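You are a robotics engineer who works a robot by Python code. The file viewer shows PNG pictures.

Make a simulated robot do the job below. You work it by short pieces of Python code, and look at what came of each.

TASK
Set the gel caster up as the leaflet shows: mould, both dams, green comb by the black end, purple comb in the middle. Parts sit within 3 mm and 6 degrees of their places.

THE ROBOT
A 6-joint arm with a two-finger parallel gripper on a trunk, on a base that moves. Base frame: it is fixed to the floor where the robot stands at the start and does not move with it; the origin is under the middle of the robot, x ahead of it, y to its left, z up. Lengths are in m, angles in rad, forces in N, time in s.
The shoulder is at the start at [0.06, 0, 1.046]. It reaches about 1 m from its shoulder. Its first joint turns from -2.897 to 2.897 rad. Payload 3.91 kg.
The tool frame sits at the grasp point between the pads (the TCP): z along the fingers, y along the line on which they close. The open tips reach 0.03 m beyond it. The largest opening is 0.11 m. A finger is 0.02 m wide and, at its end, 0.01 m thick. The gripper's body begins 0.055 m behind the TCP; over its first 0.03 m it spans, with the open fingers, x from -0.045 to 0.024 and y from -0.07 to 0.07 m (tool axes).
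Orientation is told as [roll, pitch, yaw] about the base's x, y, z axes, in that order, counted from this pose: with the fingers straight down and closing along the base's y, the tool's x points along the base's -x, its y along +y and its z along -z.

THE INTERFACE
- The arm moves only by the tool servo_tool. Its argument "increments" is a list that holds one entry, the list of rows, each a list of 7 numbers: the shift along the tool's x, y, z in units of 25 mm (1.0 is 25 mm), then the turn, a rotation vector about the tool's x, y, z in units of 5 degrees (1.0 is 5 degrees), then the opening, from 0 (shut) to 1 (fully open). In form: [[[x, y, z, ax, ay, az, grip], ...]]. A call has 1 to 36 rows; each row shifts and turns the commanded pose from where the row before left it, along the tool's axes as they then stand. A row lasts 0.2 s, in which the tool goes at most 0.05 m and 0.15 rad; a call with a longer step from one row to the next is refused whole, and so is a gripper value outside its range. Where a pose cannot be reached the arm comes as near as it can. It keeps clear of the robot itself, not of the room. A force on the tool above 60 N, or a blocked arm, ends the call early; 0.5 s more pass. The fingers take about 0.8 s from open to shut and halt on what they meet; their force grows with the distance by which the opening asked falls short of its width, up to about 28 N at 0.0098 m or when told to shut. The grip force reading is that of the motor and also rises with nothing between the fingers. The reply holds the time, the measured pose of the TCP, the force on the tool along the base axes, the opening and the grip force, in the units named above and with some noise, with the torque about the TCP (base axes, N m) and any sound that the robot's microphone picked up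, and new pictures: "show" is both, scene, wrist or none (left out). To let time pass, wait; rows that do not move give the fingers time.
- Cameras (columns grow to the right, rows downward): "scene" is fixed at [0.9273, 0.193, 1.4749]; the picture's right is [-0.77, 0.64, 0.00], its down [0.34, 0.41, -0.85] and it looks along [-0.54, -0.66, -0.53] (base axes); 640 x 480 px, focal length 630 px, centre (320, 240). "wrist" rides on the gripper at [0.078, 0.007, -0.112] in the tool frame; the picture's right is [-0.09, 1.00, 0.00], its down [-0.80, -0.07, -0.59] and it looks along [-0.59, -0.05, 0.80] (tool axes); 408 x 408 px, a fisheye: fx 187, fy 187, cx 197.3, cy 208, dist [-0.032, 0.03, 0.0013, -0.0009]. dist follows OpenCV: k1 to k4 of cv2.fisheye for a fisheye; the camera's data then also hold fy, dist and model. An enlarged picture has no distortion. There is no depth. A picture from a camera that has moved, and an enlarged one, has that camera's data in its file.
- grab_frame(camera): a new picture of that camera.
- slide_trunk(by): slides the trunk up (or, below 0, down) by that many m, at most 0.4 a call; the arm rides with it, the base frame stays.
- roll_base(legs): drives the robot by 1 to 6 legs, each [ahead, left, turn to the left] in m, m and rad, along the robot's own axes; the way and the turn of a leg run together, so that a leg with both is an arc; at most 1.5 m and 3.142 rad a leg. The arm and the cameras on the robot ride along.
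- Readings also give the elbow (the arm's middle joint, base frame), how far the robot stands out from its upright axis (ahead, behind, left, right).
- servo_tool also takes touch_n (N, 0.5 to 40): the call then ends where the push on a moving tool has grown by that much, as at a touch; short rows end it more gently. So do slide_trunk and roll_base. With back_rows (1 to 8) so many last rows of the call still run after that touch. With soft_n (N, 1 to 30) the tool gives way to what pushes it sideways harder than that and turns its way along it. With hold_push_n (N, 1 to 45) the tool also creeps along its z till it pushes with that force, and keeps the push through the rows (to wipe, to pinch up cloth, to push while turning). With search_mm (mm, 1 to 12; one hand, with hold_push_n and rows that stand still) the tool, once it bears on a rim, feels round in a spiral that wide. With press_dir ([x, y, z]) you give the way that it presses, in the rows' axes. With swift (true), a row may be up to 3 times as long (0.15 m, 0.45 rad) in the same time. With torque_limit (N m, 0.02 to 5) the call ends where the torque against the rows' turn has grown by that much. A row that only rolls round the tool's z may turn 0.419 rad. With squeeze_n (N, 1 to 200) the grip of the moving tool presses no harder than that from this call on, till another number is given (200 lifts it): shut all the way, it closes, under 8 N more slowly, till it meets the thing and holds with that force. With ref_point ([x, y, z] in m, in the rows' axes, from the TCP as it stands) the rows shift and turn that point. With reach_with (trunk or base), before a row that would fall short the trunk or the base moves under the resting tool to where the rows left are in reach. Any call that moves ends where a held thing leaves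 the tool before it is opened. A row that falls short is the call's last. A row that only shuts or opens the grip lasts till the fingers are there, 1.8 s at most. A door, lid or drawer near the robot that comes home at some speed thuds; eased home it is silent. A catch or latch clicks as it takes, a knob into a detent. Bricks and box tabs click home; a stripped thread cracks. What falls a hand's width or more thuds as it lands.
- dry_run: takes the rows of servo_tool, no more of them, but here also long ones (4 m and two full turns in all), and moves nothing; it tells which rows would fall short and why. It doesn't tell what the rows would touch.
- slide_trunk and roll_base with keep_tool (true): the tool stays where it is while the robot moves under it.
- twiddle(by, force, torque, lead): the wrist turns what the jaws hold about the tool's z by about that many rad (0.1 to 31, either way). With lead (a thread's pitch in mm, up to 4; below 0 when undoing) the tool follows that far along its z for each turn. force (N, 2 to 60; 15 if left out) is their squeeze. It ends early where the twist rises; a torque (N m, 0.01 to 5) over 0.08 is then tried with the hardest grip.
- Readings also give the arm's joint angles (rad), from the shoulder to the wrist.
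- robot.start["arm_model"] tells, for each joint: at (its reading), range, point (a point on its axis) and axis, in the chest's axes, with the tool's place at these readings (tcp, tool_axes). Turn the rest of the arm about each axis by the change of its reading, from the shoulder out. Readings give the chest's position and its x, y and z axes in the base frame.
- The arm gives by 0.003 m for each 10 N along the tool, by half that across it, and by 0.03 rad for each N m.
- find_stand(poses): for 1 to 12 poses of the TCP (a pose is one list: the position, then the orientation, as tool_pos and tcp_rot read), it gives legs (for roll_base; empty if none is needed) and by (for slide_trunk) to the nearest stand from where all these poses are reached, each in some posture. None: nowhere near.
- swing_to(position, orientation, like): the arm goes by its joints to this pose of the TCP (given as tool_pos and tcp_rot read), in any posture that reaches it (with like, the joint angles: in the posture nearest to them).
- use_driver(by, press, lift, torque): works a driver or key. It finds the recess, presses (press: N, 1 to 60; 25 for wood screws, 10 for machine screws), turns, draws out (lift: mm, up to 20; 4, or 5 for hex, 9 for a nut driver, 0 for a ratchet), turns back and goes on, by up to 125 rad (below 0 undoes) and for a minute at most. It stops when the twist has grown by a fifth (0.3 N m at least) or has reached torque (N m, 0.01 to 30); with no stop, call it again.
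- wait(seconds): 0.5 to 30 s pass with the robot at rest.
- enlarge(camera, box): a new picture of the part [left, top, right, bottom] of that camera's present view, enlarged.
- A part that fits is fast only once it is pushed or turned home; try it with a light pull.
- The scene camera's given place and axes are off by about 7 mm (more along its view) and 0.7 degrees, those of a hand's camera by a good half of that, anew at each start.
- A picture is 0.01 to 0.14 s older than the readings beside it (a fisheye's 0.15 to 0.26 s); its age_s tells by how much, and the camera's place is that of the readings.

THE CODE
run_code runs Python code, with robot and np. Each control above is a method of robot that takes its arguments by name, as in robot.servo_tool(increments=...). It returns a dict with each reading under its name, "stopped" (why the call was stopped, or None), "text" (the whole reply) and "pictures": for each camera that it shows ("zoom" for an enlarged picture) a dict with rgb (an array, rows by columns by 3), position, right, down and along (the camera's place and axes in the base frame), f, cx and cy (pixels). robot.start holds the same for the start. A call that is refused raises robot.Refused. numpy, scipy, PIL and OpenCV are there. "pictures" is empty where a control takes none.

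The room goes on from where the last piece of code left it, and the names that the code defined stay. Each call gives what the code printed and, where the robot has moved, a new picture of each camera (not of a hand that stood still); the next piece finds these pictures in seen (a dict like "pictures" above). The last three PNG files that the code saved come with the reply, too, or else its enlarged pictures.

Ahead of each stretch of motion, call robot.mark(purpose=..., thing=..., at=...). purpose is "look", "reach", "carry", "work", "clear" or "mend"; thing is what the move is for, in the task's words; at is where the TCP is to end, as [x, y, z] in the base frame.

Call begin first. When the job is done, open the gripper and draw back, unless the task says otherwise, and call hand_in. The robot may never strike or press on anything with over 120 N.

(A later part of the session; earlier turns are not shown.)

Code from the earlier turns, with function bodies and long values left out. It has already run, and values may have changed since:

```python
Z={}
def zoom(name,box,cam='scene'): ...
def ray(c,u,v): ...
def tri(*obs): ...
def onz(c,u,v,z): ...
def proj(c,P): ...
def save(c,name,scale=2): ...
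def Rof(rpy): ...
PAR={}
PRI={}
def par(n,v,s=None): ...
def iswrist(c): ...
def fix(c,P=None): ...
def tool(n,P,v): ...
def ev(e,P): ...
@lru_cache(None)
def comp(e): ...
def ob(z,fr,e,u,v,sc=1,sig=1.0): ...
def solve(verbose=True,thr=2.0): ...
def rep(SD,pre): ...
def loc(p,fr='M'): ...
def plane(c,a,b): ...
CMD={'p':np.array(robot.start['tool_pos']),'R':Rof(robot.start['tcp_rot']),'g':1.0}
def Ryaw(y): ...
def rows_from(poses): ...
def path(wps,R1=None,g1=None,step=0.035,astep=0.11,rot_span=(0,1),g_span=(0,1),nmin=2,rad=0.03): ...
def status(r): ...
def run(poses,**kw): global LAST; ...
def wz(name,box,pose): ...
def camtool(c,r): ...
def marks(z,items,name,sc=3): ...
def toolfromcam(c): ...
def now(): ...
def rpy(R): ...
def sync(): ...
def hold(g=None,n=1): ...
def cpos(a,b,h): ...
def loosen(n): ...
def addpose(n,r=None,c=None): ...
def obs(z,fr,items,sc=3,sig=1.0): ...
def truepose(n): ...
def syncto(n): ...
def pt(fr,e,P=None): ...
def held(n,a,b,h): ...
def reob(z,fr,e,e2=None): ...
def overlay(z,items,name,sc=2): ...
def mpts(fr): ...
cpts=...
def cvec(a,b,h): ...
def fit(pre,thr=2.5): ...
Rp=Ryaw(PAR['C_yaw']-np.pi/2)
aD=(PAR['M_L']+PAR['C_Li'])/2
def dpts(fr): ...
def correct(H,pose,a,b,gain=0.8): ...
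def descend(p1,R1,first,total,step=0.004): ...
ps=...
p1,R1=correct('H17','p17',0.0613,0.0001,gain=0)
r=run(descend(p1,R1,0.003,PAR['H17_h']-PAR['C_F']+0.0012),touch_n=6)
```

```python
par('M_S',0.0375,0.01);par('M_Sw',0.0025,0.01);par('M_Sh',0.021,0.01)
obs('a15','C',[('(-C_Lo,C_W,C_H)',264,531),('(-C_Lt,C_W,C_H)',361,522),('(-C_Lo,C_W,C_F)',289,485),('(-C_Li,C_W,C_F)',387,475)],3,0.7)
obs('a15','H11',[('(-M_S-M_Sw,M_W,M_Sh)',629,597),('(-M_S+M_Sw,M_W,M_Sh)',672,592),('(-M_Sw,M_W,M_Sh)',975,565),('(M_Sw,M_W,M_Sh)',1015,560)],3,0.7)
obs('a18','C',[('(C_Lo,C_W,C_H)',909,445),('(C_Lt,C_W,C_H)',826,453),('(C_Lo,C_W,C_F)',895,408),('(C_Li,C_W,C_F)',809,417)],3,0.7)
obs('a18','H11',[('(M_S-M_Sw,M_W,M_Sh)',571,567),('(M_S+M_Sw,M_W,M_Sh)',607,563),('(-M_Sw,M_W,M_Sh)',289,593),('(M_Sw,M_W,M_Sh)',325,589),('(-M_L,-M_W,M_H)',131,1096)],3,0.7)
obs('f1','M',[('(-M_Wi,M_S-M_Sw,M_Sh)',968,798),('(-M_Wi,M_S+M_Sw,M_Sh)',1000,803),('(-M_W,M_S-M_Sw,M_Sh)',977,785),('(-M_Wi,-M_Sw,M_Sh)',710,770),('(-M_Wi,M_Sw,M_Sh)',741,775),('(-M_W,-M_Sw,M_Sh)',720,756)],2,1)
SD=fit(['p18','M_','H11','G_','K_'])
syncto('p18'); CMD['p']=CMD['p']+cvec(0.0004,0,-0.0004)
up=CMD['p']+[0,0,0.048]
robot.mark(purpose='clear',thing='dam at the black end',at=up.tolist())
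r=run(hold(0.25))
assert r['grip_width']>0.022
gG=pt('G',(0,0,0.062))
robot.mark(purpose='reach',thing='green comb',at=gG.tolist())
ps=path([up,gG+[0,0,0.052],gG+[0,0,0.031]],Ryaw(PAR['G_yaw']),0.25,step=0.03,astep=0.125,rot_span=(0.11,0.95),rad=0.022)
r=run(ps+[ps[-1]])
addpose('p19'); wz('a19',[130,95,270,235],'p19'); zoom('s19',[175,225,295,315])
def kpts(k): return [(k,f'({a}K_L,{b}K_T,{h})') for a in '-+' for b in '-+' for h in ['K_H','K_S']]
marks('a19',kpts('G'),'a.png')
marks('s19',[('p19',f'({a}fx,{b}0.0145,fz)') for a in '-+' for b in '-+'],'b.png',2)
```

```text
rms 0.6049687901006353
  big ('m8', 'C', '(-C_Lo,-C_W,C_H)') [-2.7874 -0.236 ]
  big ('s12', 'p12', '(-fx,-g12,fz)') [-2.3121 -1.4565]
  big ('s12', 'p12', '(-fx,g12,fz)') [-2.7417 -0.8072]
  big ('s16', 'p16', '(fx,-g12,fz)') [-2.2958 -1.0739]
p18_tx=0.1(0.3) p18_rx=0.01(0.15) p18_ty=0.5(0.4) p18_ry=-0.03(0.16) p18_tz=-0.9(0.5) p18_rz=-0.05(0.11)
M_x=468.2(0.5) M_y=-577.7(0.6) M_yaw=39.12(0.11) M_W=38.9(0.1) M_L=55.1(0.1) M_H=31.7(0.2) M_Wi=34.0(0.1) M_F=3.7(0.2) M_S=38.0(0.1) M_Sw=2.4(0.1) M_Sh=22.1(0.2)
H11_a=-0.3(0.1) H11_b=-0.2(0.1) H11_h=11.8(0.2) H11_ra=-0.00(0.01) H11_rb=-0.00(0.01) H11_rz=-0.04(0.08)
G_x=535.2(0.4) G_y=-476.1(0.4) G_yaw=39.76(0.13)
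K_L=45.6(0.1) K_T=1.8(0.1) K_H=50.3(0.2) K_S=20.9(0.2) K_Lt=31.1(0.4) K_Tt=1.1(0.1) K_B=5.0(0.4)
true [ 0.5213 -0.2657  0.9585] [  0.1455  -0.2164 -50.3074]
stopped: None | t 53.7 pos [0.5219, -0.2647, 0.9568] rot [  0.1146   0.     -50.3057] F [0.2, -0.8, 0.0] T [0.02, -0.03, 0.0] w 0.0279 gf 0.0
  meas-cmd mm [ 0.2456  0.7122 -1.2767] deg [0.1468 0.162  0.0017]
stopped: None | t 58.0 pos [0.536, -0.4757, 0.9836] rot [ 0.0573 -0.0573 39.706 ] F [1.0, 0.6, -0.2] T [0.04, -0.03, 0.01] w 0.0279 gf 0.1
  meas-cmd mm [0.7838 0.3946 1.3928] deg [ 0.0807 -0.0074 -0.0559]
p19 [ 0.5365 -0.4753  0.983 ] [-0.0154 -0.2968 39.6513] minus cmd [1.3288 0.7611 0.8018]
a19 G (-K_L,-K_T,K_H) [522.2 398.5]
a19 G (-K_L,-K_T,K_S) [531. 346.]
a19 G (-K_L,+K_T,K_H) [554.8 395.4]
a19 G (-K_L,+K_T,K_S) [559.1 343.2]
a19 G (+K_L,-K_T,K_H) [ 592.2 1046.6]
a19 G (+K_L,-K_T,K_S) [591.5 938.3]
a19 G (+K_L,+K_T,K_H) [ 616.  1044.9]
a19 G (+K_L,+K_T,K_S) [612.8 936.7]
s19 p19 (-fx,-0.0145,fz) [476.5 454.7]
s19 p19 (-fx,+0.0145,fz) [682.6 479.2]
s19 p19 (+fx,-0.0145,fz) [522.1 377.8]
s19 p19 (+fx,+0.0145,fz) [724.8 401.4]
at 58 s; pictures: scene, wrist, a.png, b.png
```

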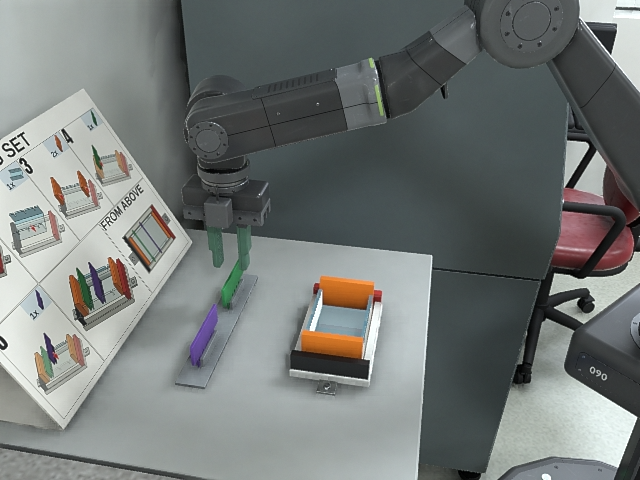

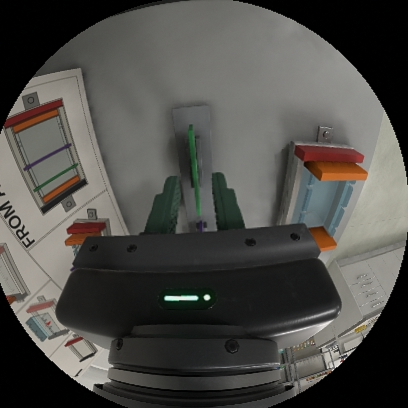

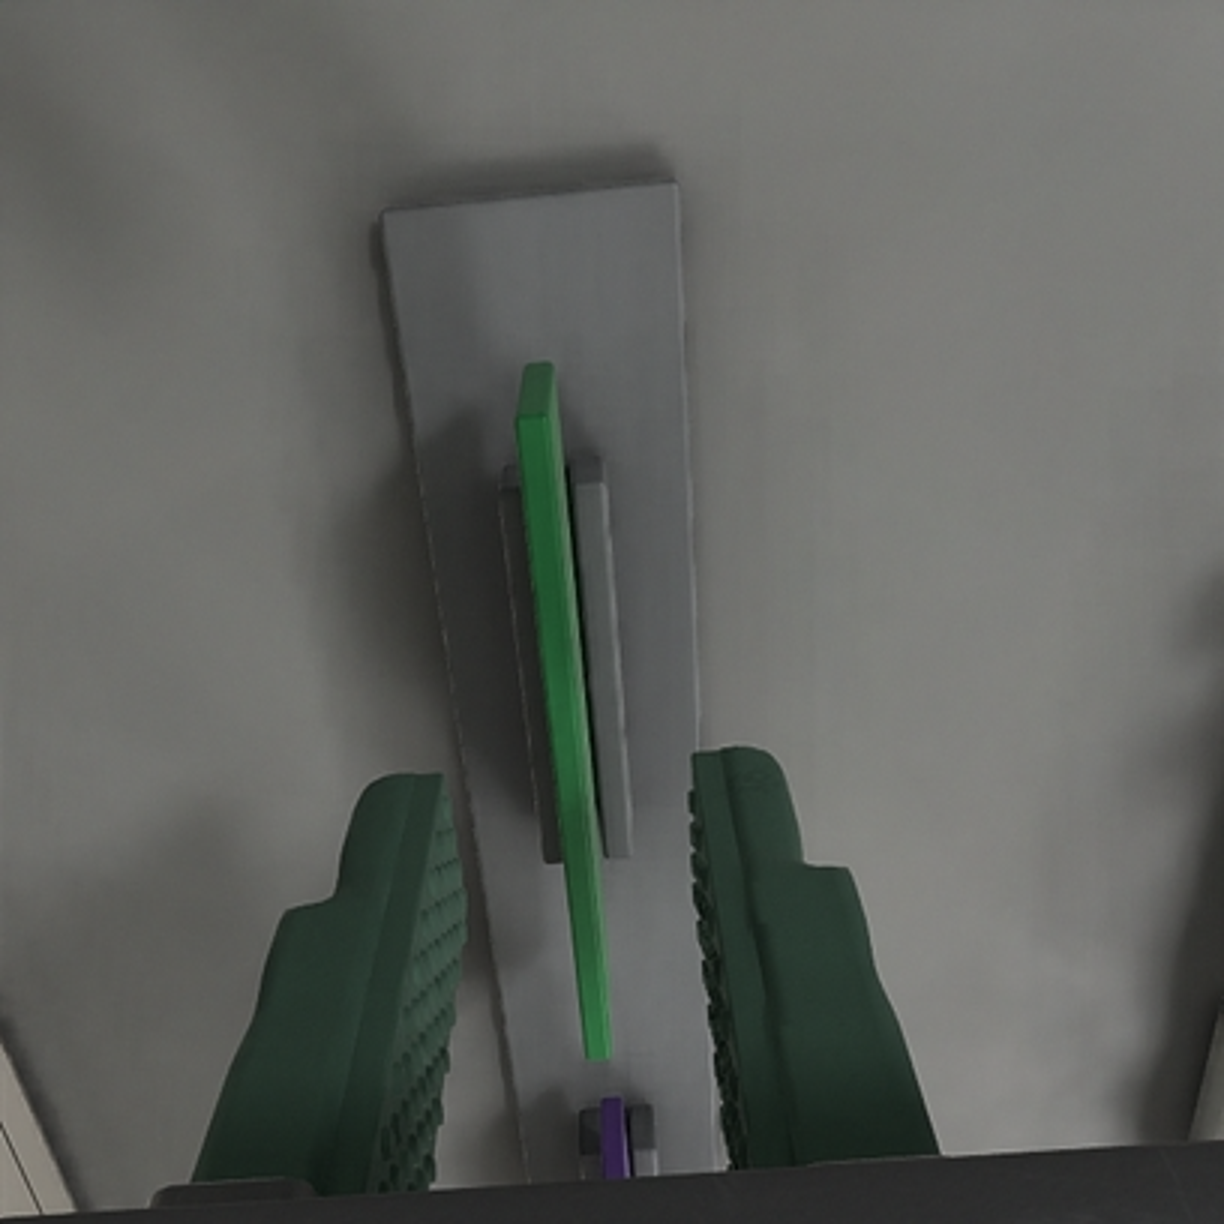

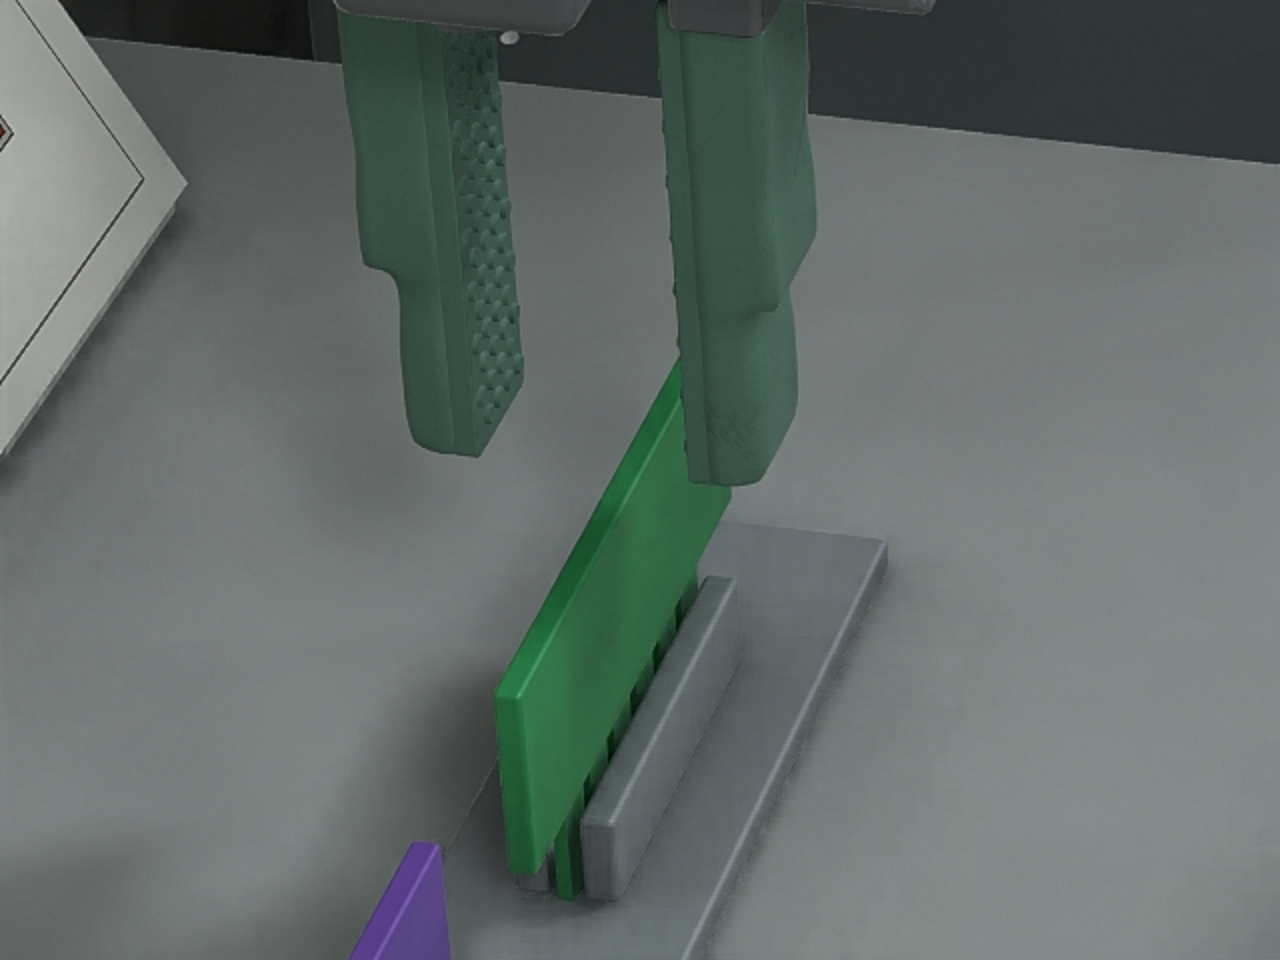

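```python
obs('a19','G',[('(-K_L,-K_T,K_H)',515,418),('(-K_L,K_T,K_H)',548,415),('(-K_L,-K_T,K_S)',526,364),('(-K_L,K_T,K_S)',553,361),('(K_L,-K_T,K_H)',586,1060),('(K_L,K_T,K_H)',610,1058)],3,0.7)
obs('a19','P',[('(-K_L,-K_T,K_S)',602,1099),('(-K_L,K_T,K_S)',622,1097)],3,0.7)
par('g19',0.0147,0.0005)
obs('a19','p19',[('(fx,-g19,fz)',443,773),('(fx,g19,fz)',692,753)],3,0.7)
obs('s19','p19',[('(-fx,-g19,fz)',479,457),('(-fx,g19,fz)',689,481),('(fx,-g19,fz)',524,381)],2)
fit(['p19','zt','G_','P_','K_'],3)
syncto('p19')
gG=pt('G',(0,0,0.0615)); print((gG-CMD['p'])*1000)
assert np.linalg.norm((gG-CMD['p'])[:2])<0.004
robot.mark(purpose='reach',thing='green comb',at=gG.tolist())
r=run(path([gG+[0,0,0.016],gG],Ryaw(PAR['G_yaw']),0.17,step=0.012,rad=0.008))
assert not r['stopped']
r=run(hold(0.0,3))
addpose('p20'); wz('a20',[130,95,270,235],'p20'); zoom('s20',[175,225,295,315]); save(Z['a20'],'a.png',2); save(Z['s20'],'b.png',1)
```

```text
rms 0.6154824035313476
  big ('s12', 'p12', '(-fx,-g12,fz)') [-2.6311 -1.5122]
  big ('s12', 'p12', '(-fx,g12,fz)') [-2.9182 -0.8039]
p19_tx=-1.4(0.4) p19_rx=0.08(0.15) p19_ty=-0.4(0.4) p19_ry=0.13(0.16) p19_tz=-1.1(0.4) p19_rz=0.00(0.11)
zt=889.4(0.6)
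G_x=535.3(0.4) G_y=-476.0(0.4) G_yaw=39.80(0.12)
P_x=630.6(0.4) P_y=-396.6(0.4) P_yaw=39.90(0.13)
K_L=45.5(0.1) K_T=1.8(0.1) K_H=50.3(0.2) K_S=20.9(0.2) K_Lt=31.0(0.4) K_Tt=1.1(0.1) K_B=5.0(0.4)
true [ 0.5352 -0.4757  0.9819] [ 0.1294 -0.2443 39.6526]
[  0.1649  -0.2592 -31.0477]
stopped: None | t 59.3 pos [0.5354, -0.4742, 0.9516] rot [ 0.2292  0.     39.7633] F [-0.8, 0.5, 0.3] T [0.01, 0.01, 0.0] w 0.0188 gf 0.1
  meas-cmd mm [0.0573 1.7553 0.7139] deg [ 0.1761  0.1466 -0.035 ]
stopped: None | t 60.4 pos [0.5348, -0.4741, 0.9512] rot [-0.1719  0.1146 39.706 ] F [0.2, -1.2, 0.4] T [0.0, -0.02, 0.03] w 0.0028 gf 27.7
  meas-cmd mm [-0.5427  1.8553  0.3139] deg [-0.2054 -0.0218 -0.0922]
p20 [ 0.5351 -0.4756  0.951 ] [-0.0111  0.015  39.6557] minus cmd [-0.2738  0.3457  0.0949]
at 60 s; pictures: scene, wrist, a.png, b.png
```

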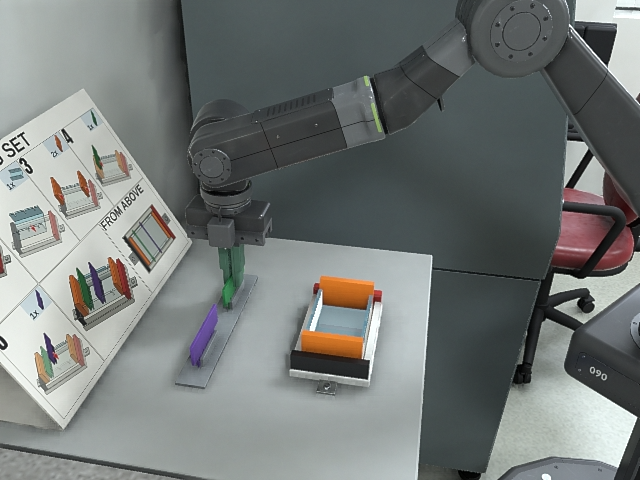

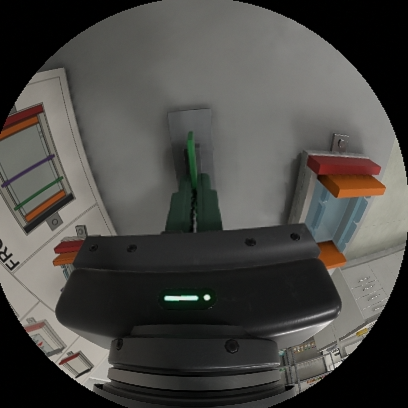

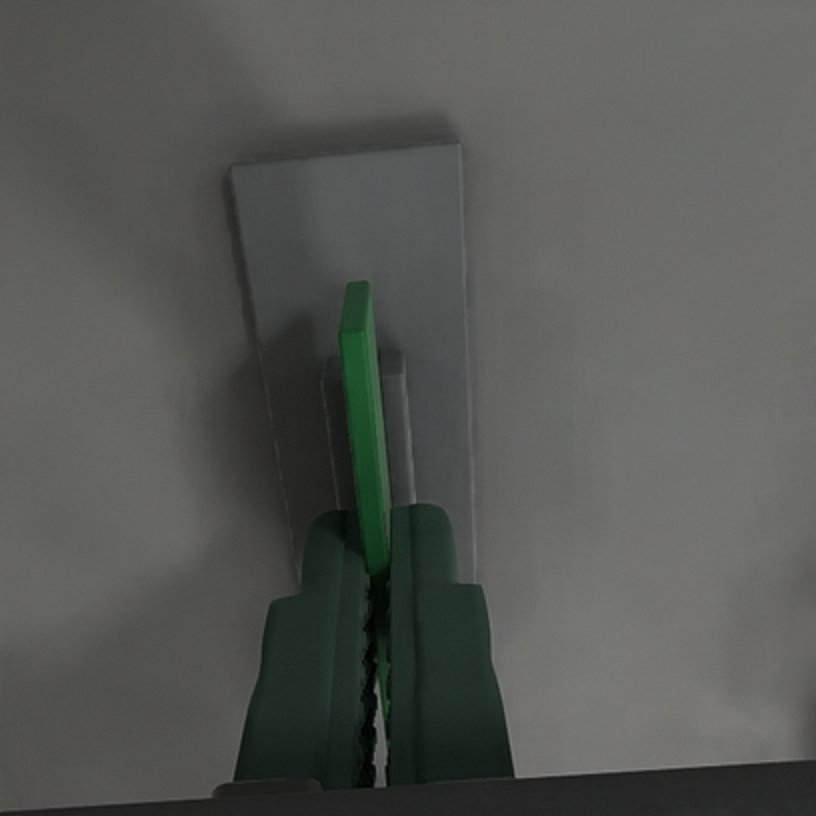

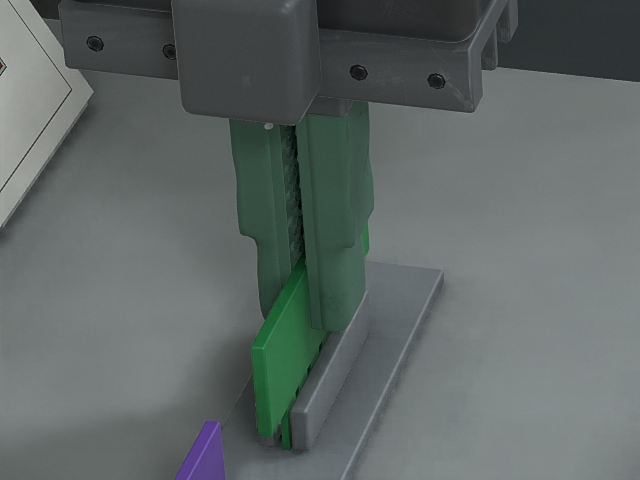

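```python
Rp=Ryaw(PAR['C_yaw']-np.pi/2)
aG=PAR['M_S']+PAR['H11_a']; hK=PAR['C_F']+PAR['M_Sh']-PAR['K_S']; print(aG,hK)
robot.mark(purpose='carry',thing='green comb',at=cpos(aG,0,0.0615+hK).tolist())
ps=path([CMD['p']+[0,0,0.07],cpos(aG+0.0004,0.0004,0.0615+0.072),cpos(aG+0.0004,0.0004,0.0615+0.030)],Rp,0.0,step=0.024,astep=0.125,rot_span=(0.17,0.8),rad=0.026)
r=run(ps+[ps[-1]])
addpose('p21'); wz('a21',[125,90,265,230],'p21'); zoom('s21',[275,285,395,375]); wz('c21',[70,90,260,235],'p21')
held('H21',aG,0,0.03+PAR['K_S'])
def hk(fr): return [(fr,f'({a}K_T,{b}K_L,{h})') for a in '-+' for b in '-+' for h in ['0','K_H-K_S']]
marks('a21',hk('H21'),'a.png');marks('s21',hk('H21'),'b.png',2);marks('c21',cpts[::4]+dpts('H15')[1::2],'c.png')
```

```text
0.03768035203316516 0.013025903921556989
stopped: None | t 65.7 pos [0.5036, -0.2813, 0.9801] rot [ -0.1146   0.1719 -49.9619] F [1.0, -0.3, -0.1] T [-0.02, 0.0, 0.03] w 0.0028 gf 27.9
  meas-cmd mm [ 0.1491  0.0759 -0.7861] deg [0.0583 0.1982 0.2353]
p21 [ 0.5019 -0.2828  0.9802] [ -0.0957   0.1965 -49.9464] minus cmd [-1.5658 -1.4178 -0.6418]
a21 H21 (-K_T,-K_L,0) [ 650.5 1114.3]
a21 H21 (-K_T,+K_L,0) [589.7 476.3]
a21 H21 (-K_T,+K_L,K_H-K_S) [580.1 551.3]
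a21 H21 (+K_T,-K_L,0) [ 674.3 1112.8]
a21 H21 (+K_T,+K_L,0) [622.2 473.5]
a21 H21 (+K_T,+K_L,K_H-K_S) [619. 548.]
s21 H21 (-K_T,-K_L,0) [277.5 417.4]
s21 H21 (-K_T,-K_L,K_H-K_S) [275.9 225.3]
s21 H21 (-K_T,+K_L,0) [1018.4  512.5]
s21 H21 (-K_T,+K_L,K_H-K_S) [1031.1  318.8]
s21 H21 (+K_T,-K_L,0) [271.2 435.9]
s21 H21 (+K_T,-K_L,K_H-K_S) [269.5 243.4]
s21 H21 (+K_T,+K_L,0) [1014.8  531.7]
s21 H21 (+K_T,+K_L,K_H-K_S) [1027.5  337.6]
c21 C (-C_Lo,-C_W,C_H) [415.9 983.5]
c21 C (-C_Lo,+C_W,C_H) [209.9 565. ]
c21 C (+C_Lo,-C_W,C_H) [1055.8  943.1]
c21 C (+C_Lo,+C_W,C_H) [1083.   487.4]
c21 H15 (-D_T,-D_L,D_H) [ 410.1 1007.6]
c21 H15 (-D_T,+D_L,D_H) [237.7 663.7]
c21 H15 (+D_T,-D_L,D_H) [ 450.8 1005.2]
c21 H15 (+D_T,+D_L,D_H) [290.4 659.6]
at 66 s; pictures: scene, wrist, a.png, b.png, c.png
```

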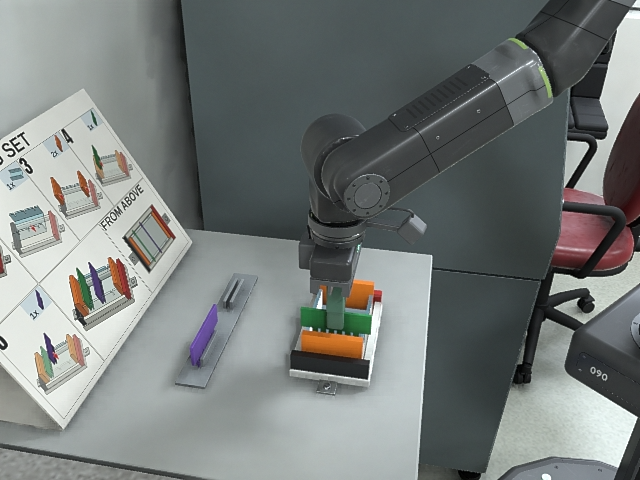

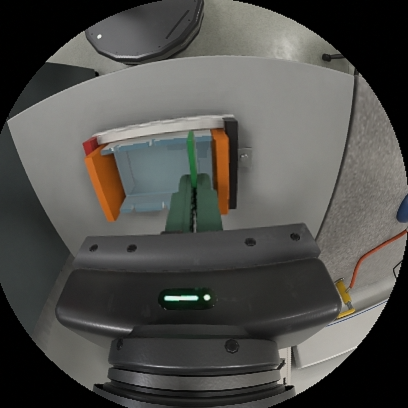

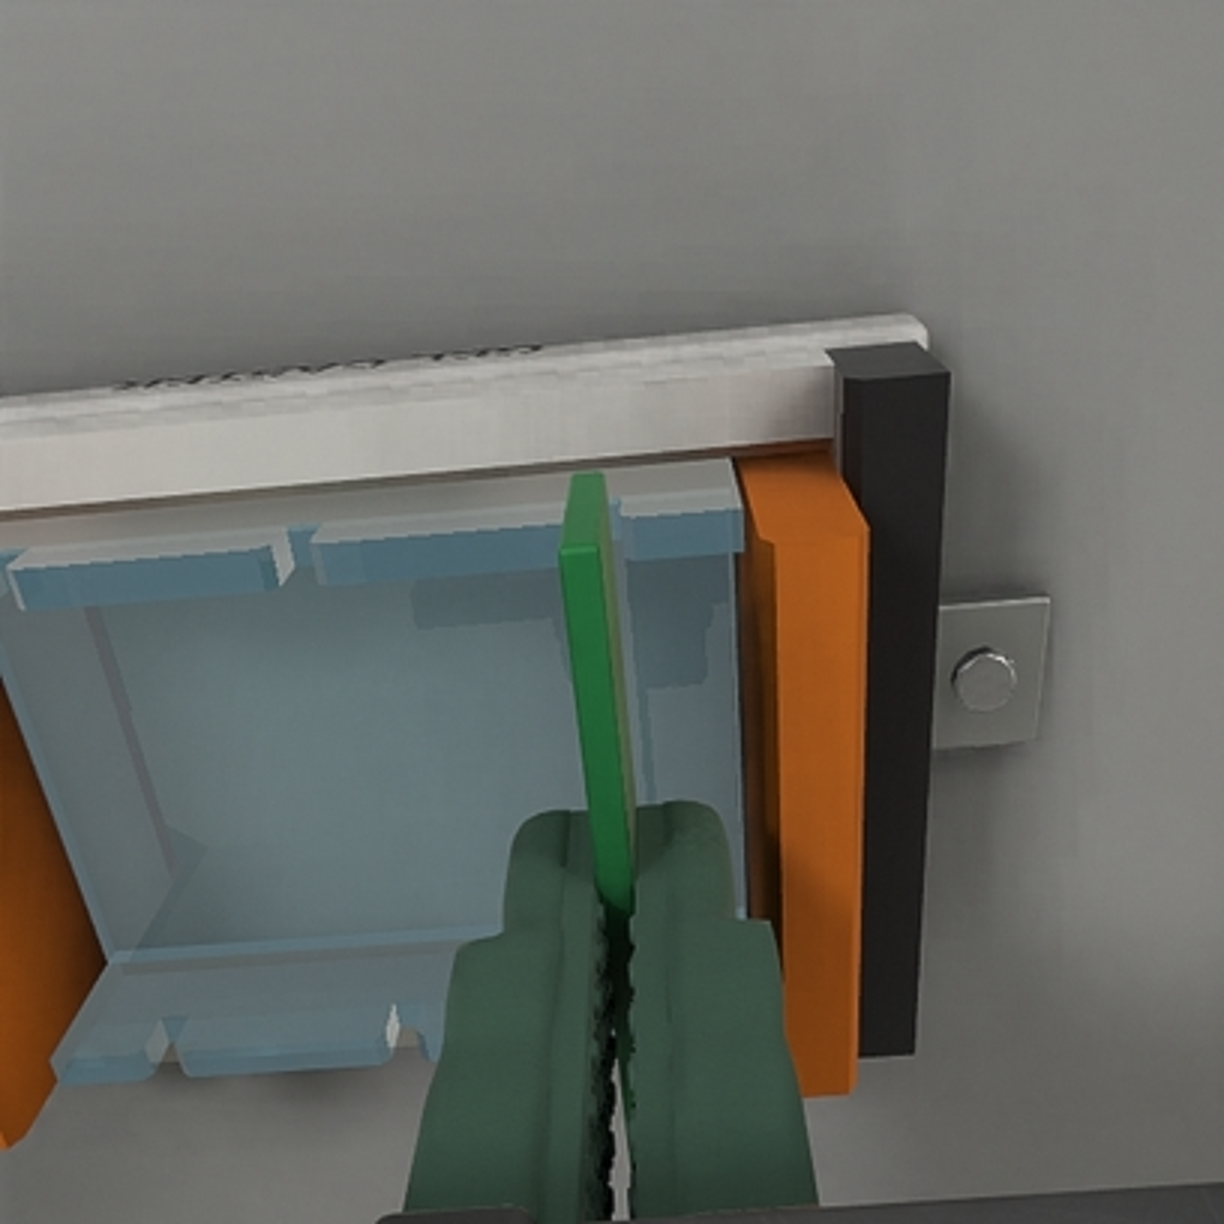

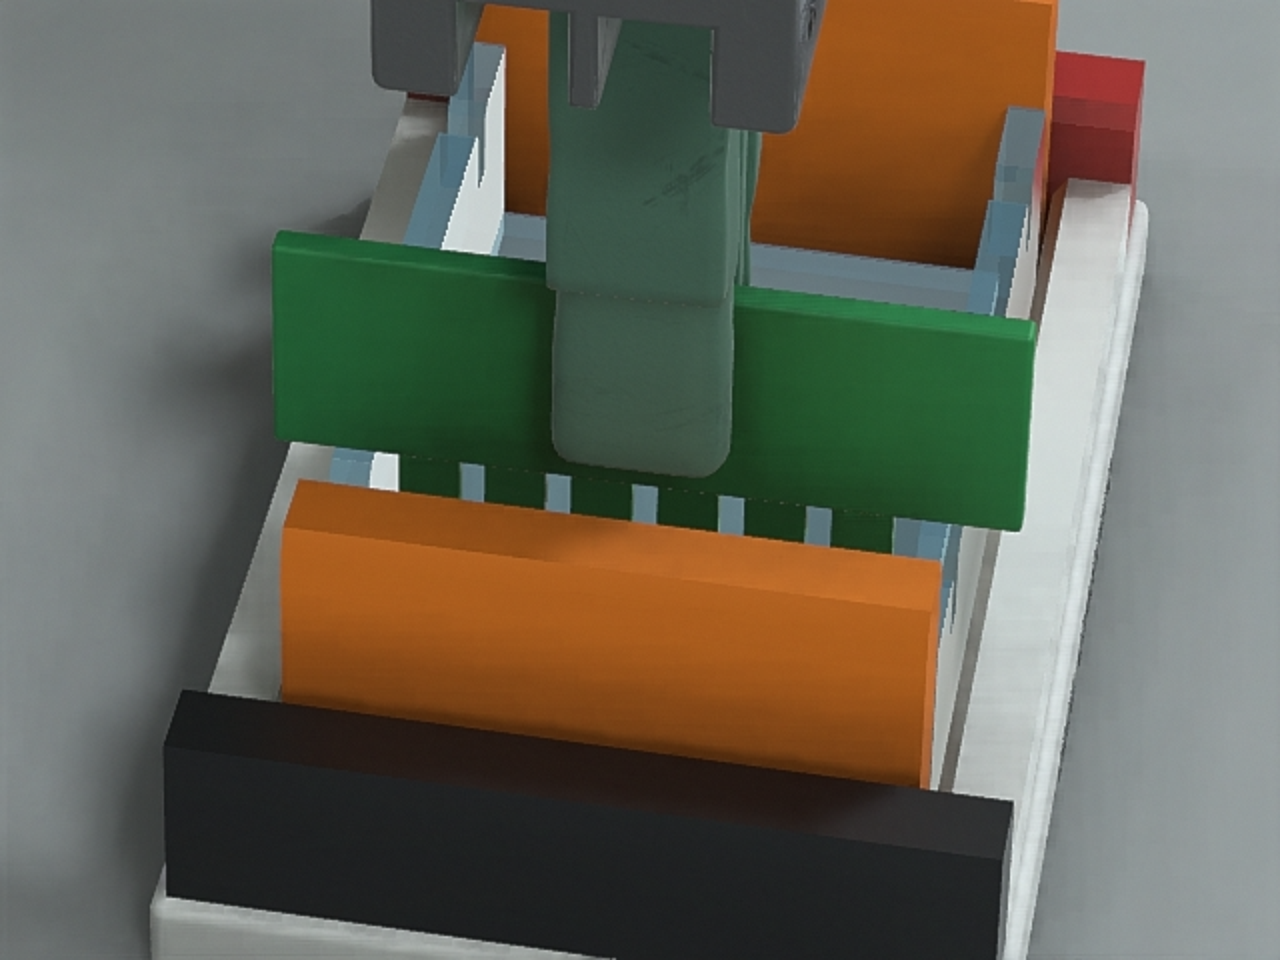

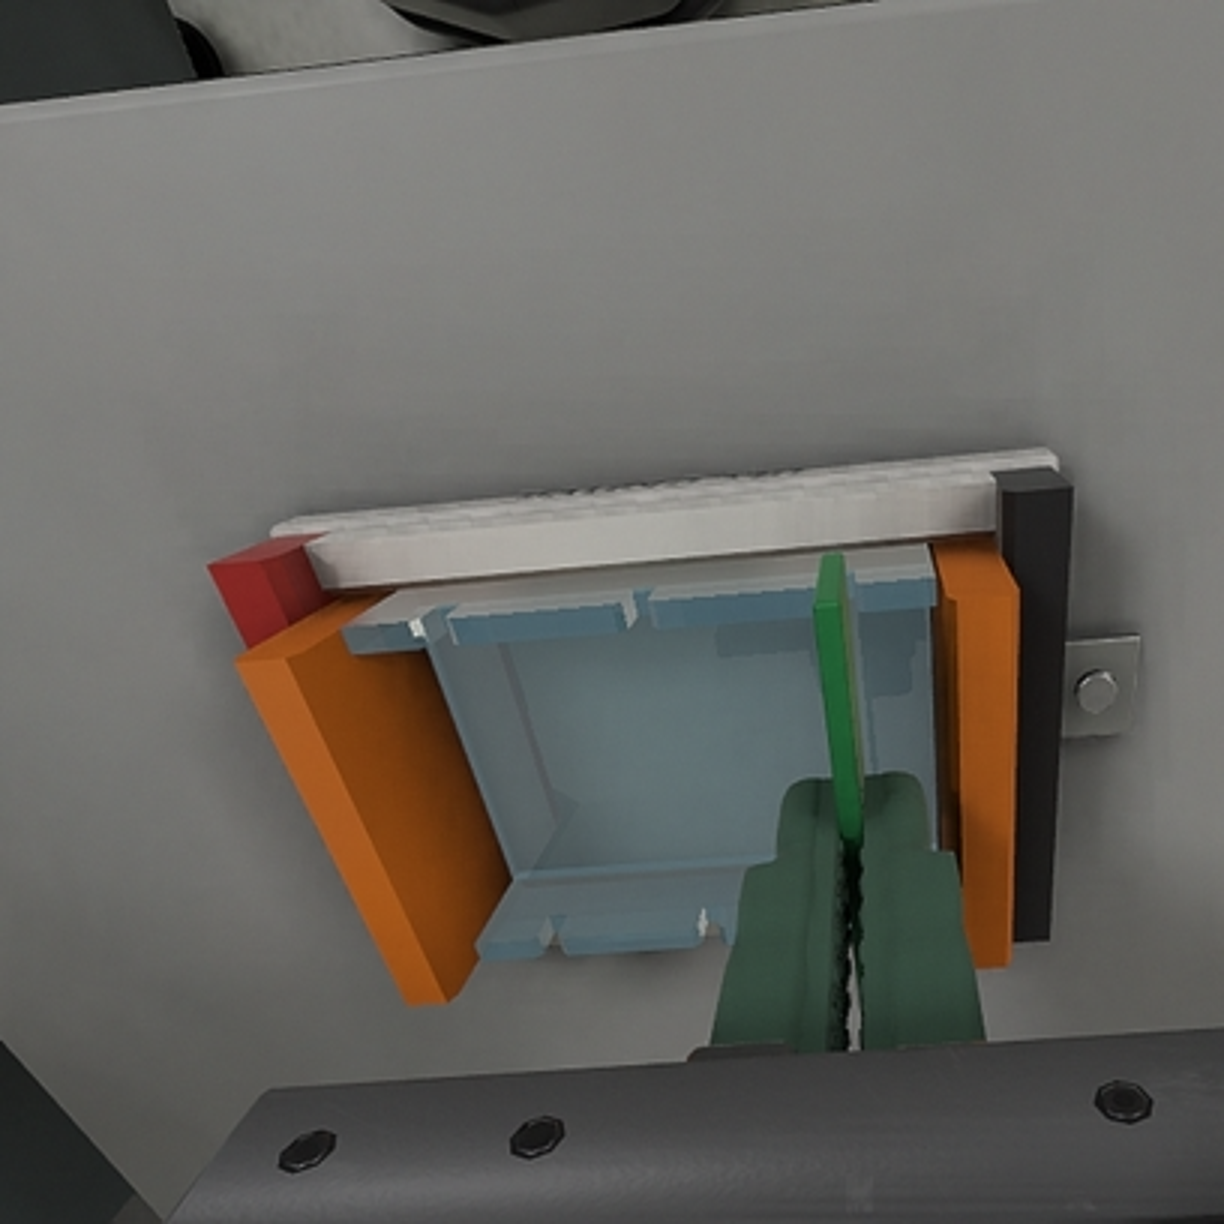

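```python
obs('a21','H21',[('(-K_T,K_L,K_H-K_S)',558,549),('(K_T,K_L,K_H-K_S)',598,546),('(-K_T,K_L,0)',572,475),('(K_T,K_L,0)',603,472)],3,0.7)
obs('a21','C',[('(C_Lo,C_W,C_H)',951,372),('(C_Lt,C_W,C_H)',861,379),('(C_Lo,C_W,C_F)',916,342),('(C_Li,C_W,C_F)',823,350),('(C_Lo,-C_W,C_H)',915,1054)],3,0.7)
obs('a21','H11',[('(M_L,M_W,M_H)',741,508),('(M_L,M_Wi,M_H)',742,551),('(-M_L,-M_W,M_H)',60,1086)],3,0.7)
obs('c21','C',[('(-C_Lo,C_W,C_H)',206,566),('(-C_Lt,C_W,C_H)',259,560),('(C_Lo,C_W,C_H)',1073,486)],3,0.7)
obs('c21','H15',[('(-D_T,D_L,D_H)',234,663),('(D_T,D_L,D_H)',286,659),('(-D_T,-D_L,D_H)',407,1006),('(D_T,-D_L,D_H)',447,1003)],3,0.7)
obs('s21','H21',[('(-K_T,-K_L,K_H-K_S)',278,230),('(K_T,-K_L,K_H-K_S)',272,248),('(-K_T,K_L,K_H-K_S)',1036,321),('(K_T,K_L,K_H-K_S)',1033,339),('(K_T,-K_L,0)',276,440),('(K_T,K_L,0)',1021,532)],2)
SD=fit(['p21','M_','K_','H11','H21'],3)
```

```text
rms 0.6106443759492971
  big ('s12', 'p12', '(-fx,-g12,fz)') [-2.5988 -1.5342]
p21_tx=1.0(0.3) p21_rx=-0.18(0.14) p21_ty=1.1(0.4) p21_ry=-0.03(0.13) p21_tz=1.0(0.4) p21_rz=-0.13(0.09)
M_x=468.3(0.4) M_y=-577.5(0.5) M_yaw=39.14(0.10) M_W=38.9(0.1) M_L=55.1(0.1) M_H=31.7(0.2) M_Wi=34.0(0.1) M_F=3.7(0.2) M_S=38.0(0.1) M_Sw=2.3(0.1) M_Sh=22.0(0.2)
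K_L=45.5(0.1) K_T=1.8(0.0) K_H=50.3(0.2) K_S=20.9(0.2) K_Lt=31.0(0.3) K_Tt=1.1(0.1) K_B=5.0(0.4)
H11_a=-0.4(0.1) H11_b=-0.2(0.1) H11_h=11.8(0.2) H11_ra=-0.00(0.01) H11_rb=-0.00(0.01) H11_rz=-0.02(0.07)
H21_a=37.5(0.4) H21_b=0.4(0.1) H21_h=50.5(0.4) H21_ra=0.10(0.29) H21_rb=0.23(0.38) H21_rz=0.35(0.39)
at 66 s; pictures: none, as the robot has not moved
```

```python
hS=PAR['C_F']+PAR['M_Sh']
p1,R1=correct('H21','p21',0.0376,-0.0001,gain=0.5)
r=run(descend(p1,R1,0.003,PAR['H21_h']-hS+0.0010),touch_n=5); print(r['text'])
addpose('p22'); wz('a22',[125,90,265,230],'p22'); zoom('s22',[275,290,395,380])
held('H22',0.0376,0,hS)
marks('a22',hk('H22'),'a.png'); overlay('s22',hk('H22'),'b.png')
```

```text
corr mm [ 0.2854 -0.3407 -0.0001]
stopped: None | t 67.9 pos [0.5047, -0.282, 0.9636] rot [ -0.1146   0.1719 -49.9619] F [-0.8, 0.4, 2.1] T [0.03, 0.05, -0.02] w 0.0028 gf 27.8
  meas-cmd mm [ 0.9637 -0.2834  0.3289] deg [0.0249 0.3194 0.4083]
t: 67.9
tool_pos: [0.5047, -0.282, 0.9636]
tcp_rot: [-0.002, 0.003, -0.872]
wrist_force: [-0.8, 0.4, 2.1]
mean force: [-0.88, 0.39, 2.83]
wrist_torque: [0.03, 0.05, -0.02]
grip_width: 0.0028
grasp_force: 27.8
joint angles: [0.44, 0.712, 0.0, 1.421, 0.0, 1.011, 0.431]
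elbow: [0.2807, -0.1049, 1.406]
joints allow a turn about the tool's z of: [2.443, -3.316]
trunk travel left (down, up): [-0.461, 0.079]
robot x, y, heading: [0.0016, 0.001, -0.003]
stands out: [0.588, 0.28, 0.28, 0.336]
chest position: [0.001, -0.0002, 1.0462]
chest axes: [[1.0, 0.0, -0.0009], [0.0, 1.0, 0.0008], [0.0009, -0.0008, 1.0]]
p22 [ 0.5028 -0.2817  0.9635] [ -0.0503   0.1072 -50.0899] minus cmd [-0.9326  0.0345  0.1889]
a22 H22 (-K_T,-K_L,0) [ 640.8 1114.8]
a22 H22 (-K_T,+K_L,0) [574.3 479.7]
a22 H22 (-K_T,+K_L,K_H-K_S) [562.  555.5]
a22 H22 (+K_T,-K_L,0) [ 664.5 1113.2]
a22 H22 (+K_T,+K_L,0) [606.6 476.8]
a22 H22 (+K_T,+K_L,K_H-K_S) [600.7 552.2]
at 68 s; pictures: scene, wrist, a.png, b.png
```

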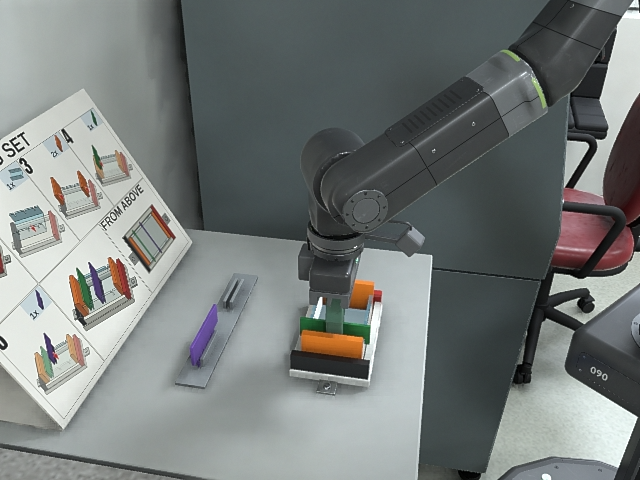

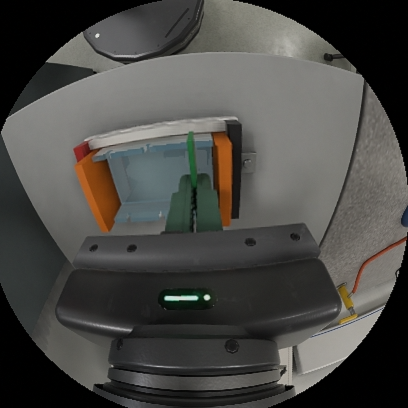

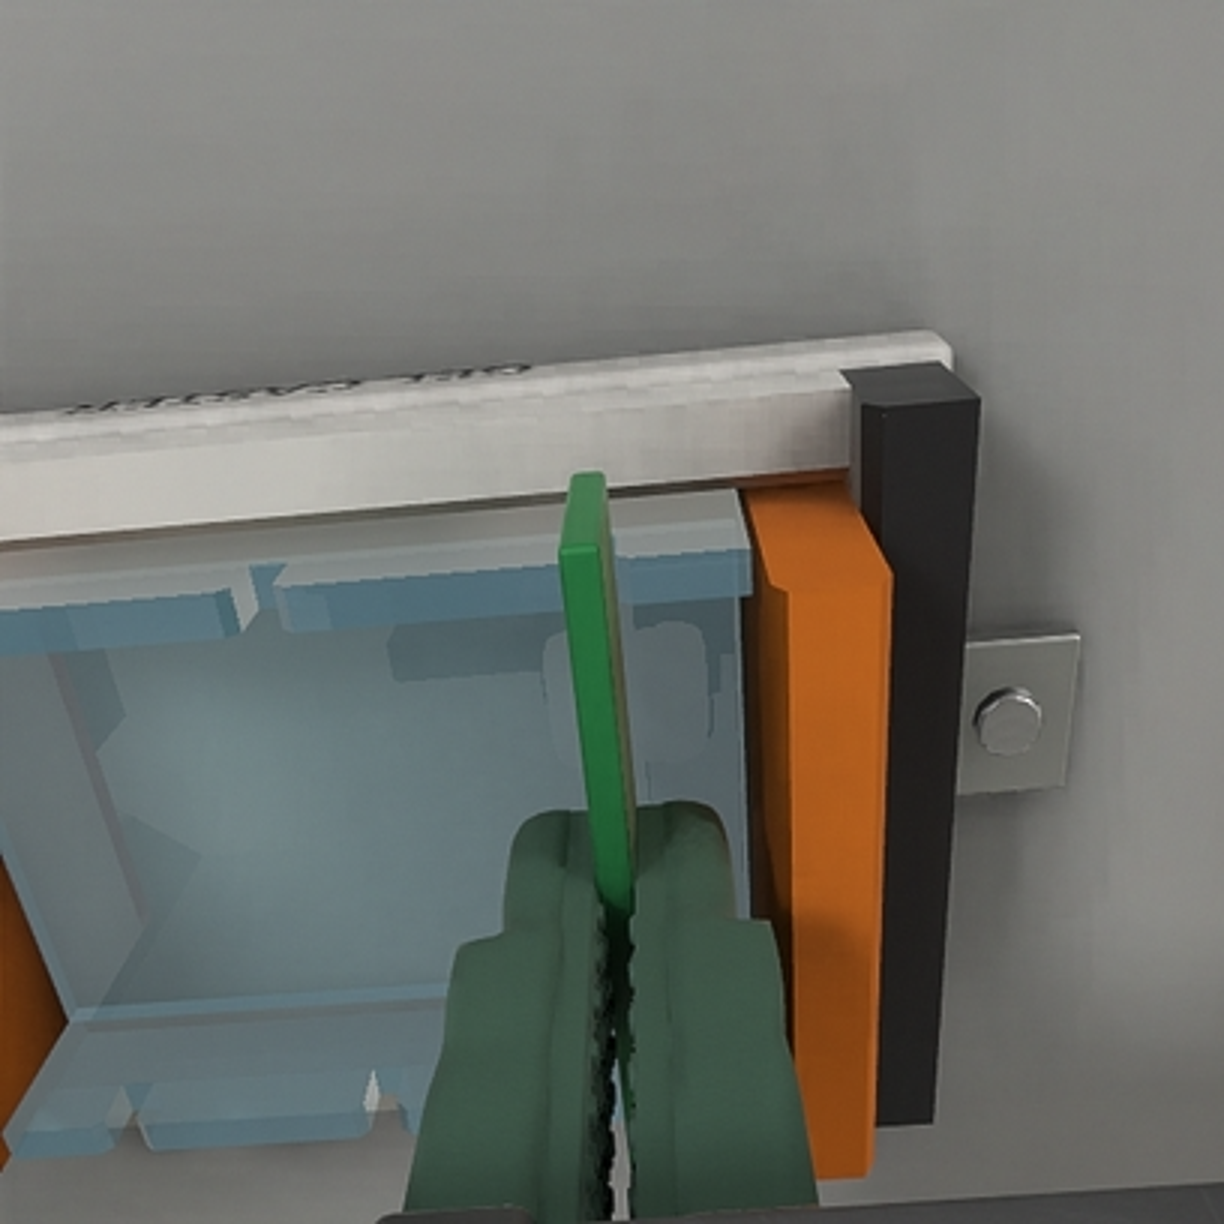

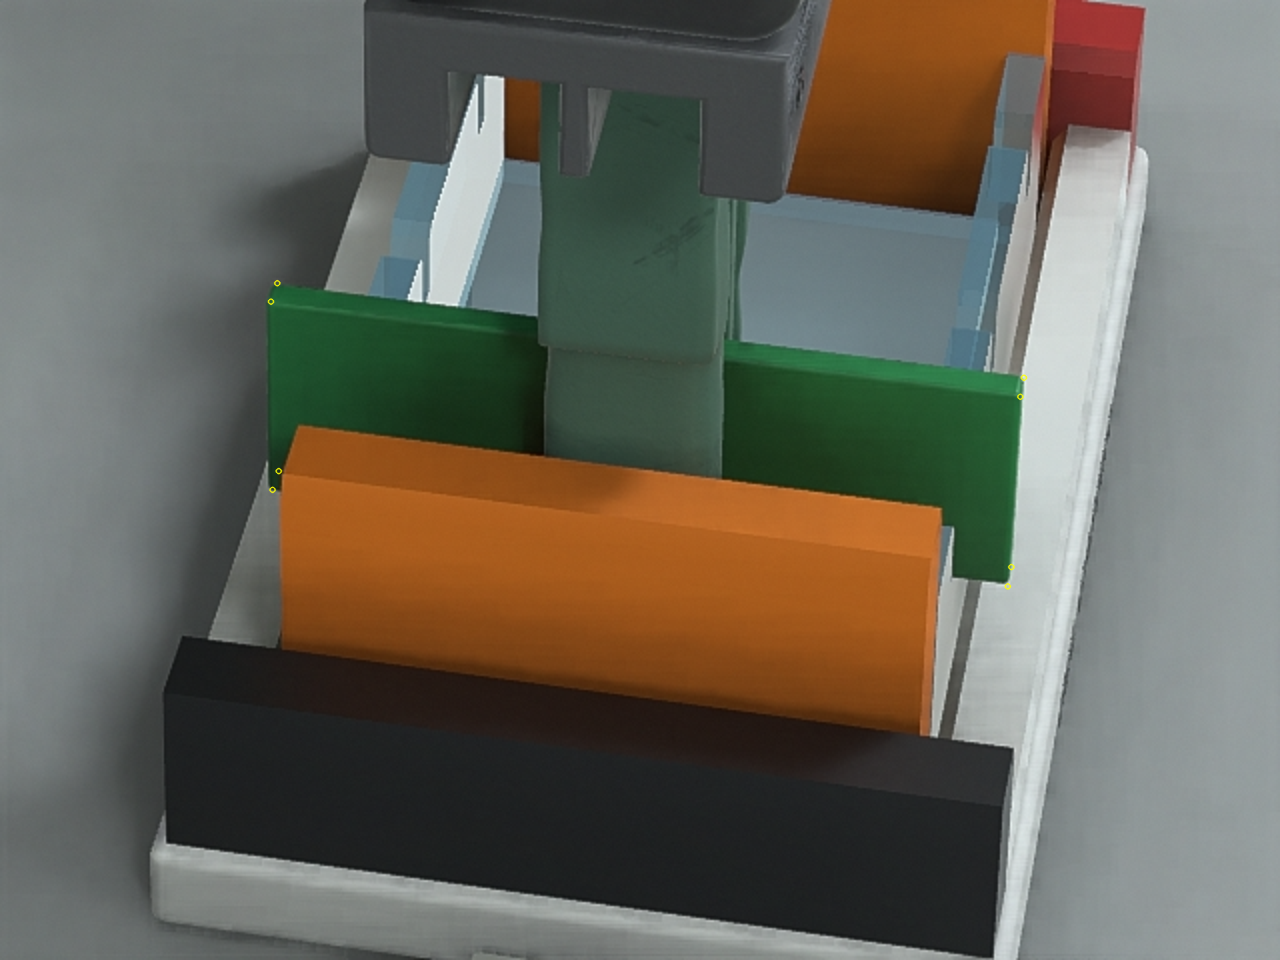

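```python
up=CMD['p']+[0,0,0.048]
robot.mark(purpose='clear',thing='green comb',at=up.tolist())
r=run(hold(0.085,2))
assert r['grip_width']>0.007
gP=pt('P',(0,0,0.0615))
robot.mark(purpose='reach',thing='purple comb',at=gP.tolist())
ps=path([up,gP+[0,0,0.054],gP+[0,0,0.031]],Ryaw(PAR['P_yaw']),0.25,step=0.03,astep=0.135,rot_span=(0.17,0.97),g_span=(0.25,0.27),rad=0.018)
r=run(ps+[ps[-1]])
addpose('p23'); wz('a23',[130,95,270,235],'p23'); zoom('s23',[145,275,265,365]); zoom('k23',[275,290,395,380])
marks('a23',kpts('P'),'a.png')
marks('s23',[('p23',f'({a}fx,{b}g19,fz)') for a in '-+' for b in '-+'],'b.png',2)
overlay('k23',hk('H22'),'c.png')
```

```text
stopped: None | t 68.9 pos [0.505, -0.2828, 0.9633] rot [ -0.1146   0.1719 -50.2484] F [0.0, 0.4, -0.2] T [0.01, 0.01, -0.04] w 0.0101 gf 0.1
  meas-cmd mm [ 1.2637 -1.0834  0.0289] deg [0.0257 0.3193 0.1218]
stopped: None | t 73.2 pos [0.6299, -0.397, 0.9804] rot [ 0.1146 -0.1719 39.9352] F [0.4, -0.9, 0.5] T [0.0, 0.01, 0.02] w 0.0279 gf 0.1
  meas-cmd mm [-0.6904 -0.3752 -1.4474] deg [ 0.1982 -0.0583  0.028 ]
p23 [ 0.6311 -0.3966  0.9801] [ 0.1717 -0.1874 39.9979] minus cmd [ 0.4851  0.0287 -1.7118]
a23 P (-K_L,-K_T,K_H) [522.5 417.7]
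a23 P (-K_L,-K_T,K_S) [530.6 362.5]
a23 P (-K_L,+K_T,K_H) [555.5 414.7]
a23 P (-K_L,+K_T,K_S) [559.  359.8]
a23 P (+K_L,-K_T,K_H) [ 590.5 1065.5]
a23 P (+K_L,-K_T,K_S) [589.4 954.7]
a23 P (+K_L,+K_T,K_H) [ 614.7 1063.8]
a23 P (+K_L,+K_T,K_S) [611.  953.1]
s23 p23 (-fx,-g19,fz) [468.3 503.5]
s23 p23 (-fx,+g19,fz) [705.7 533.6]
s23 p23 (+fx,-g19,fz) [525.2 405.1]
s23 p23 (+fx,+g19,fz) [758.1 434.1]
at 73 s; pictures: scene, wrist, a.png, b.png, c.png
```

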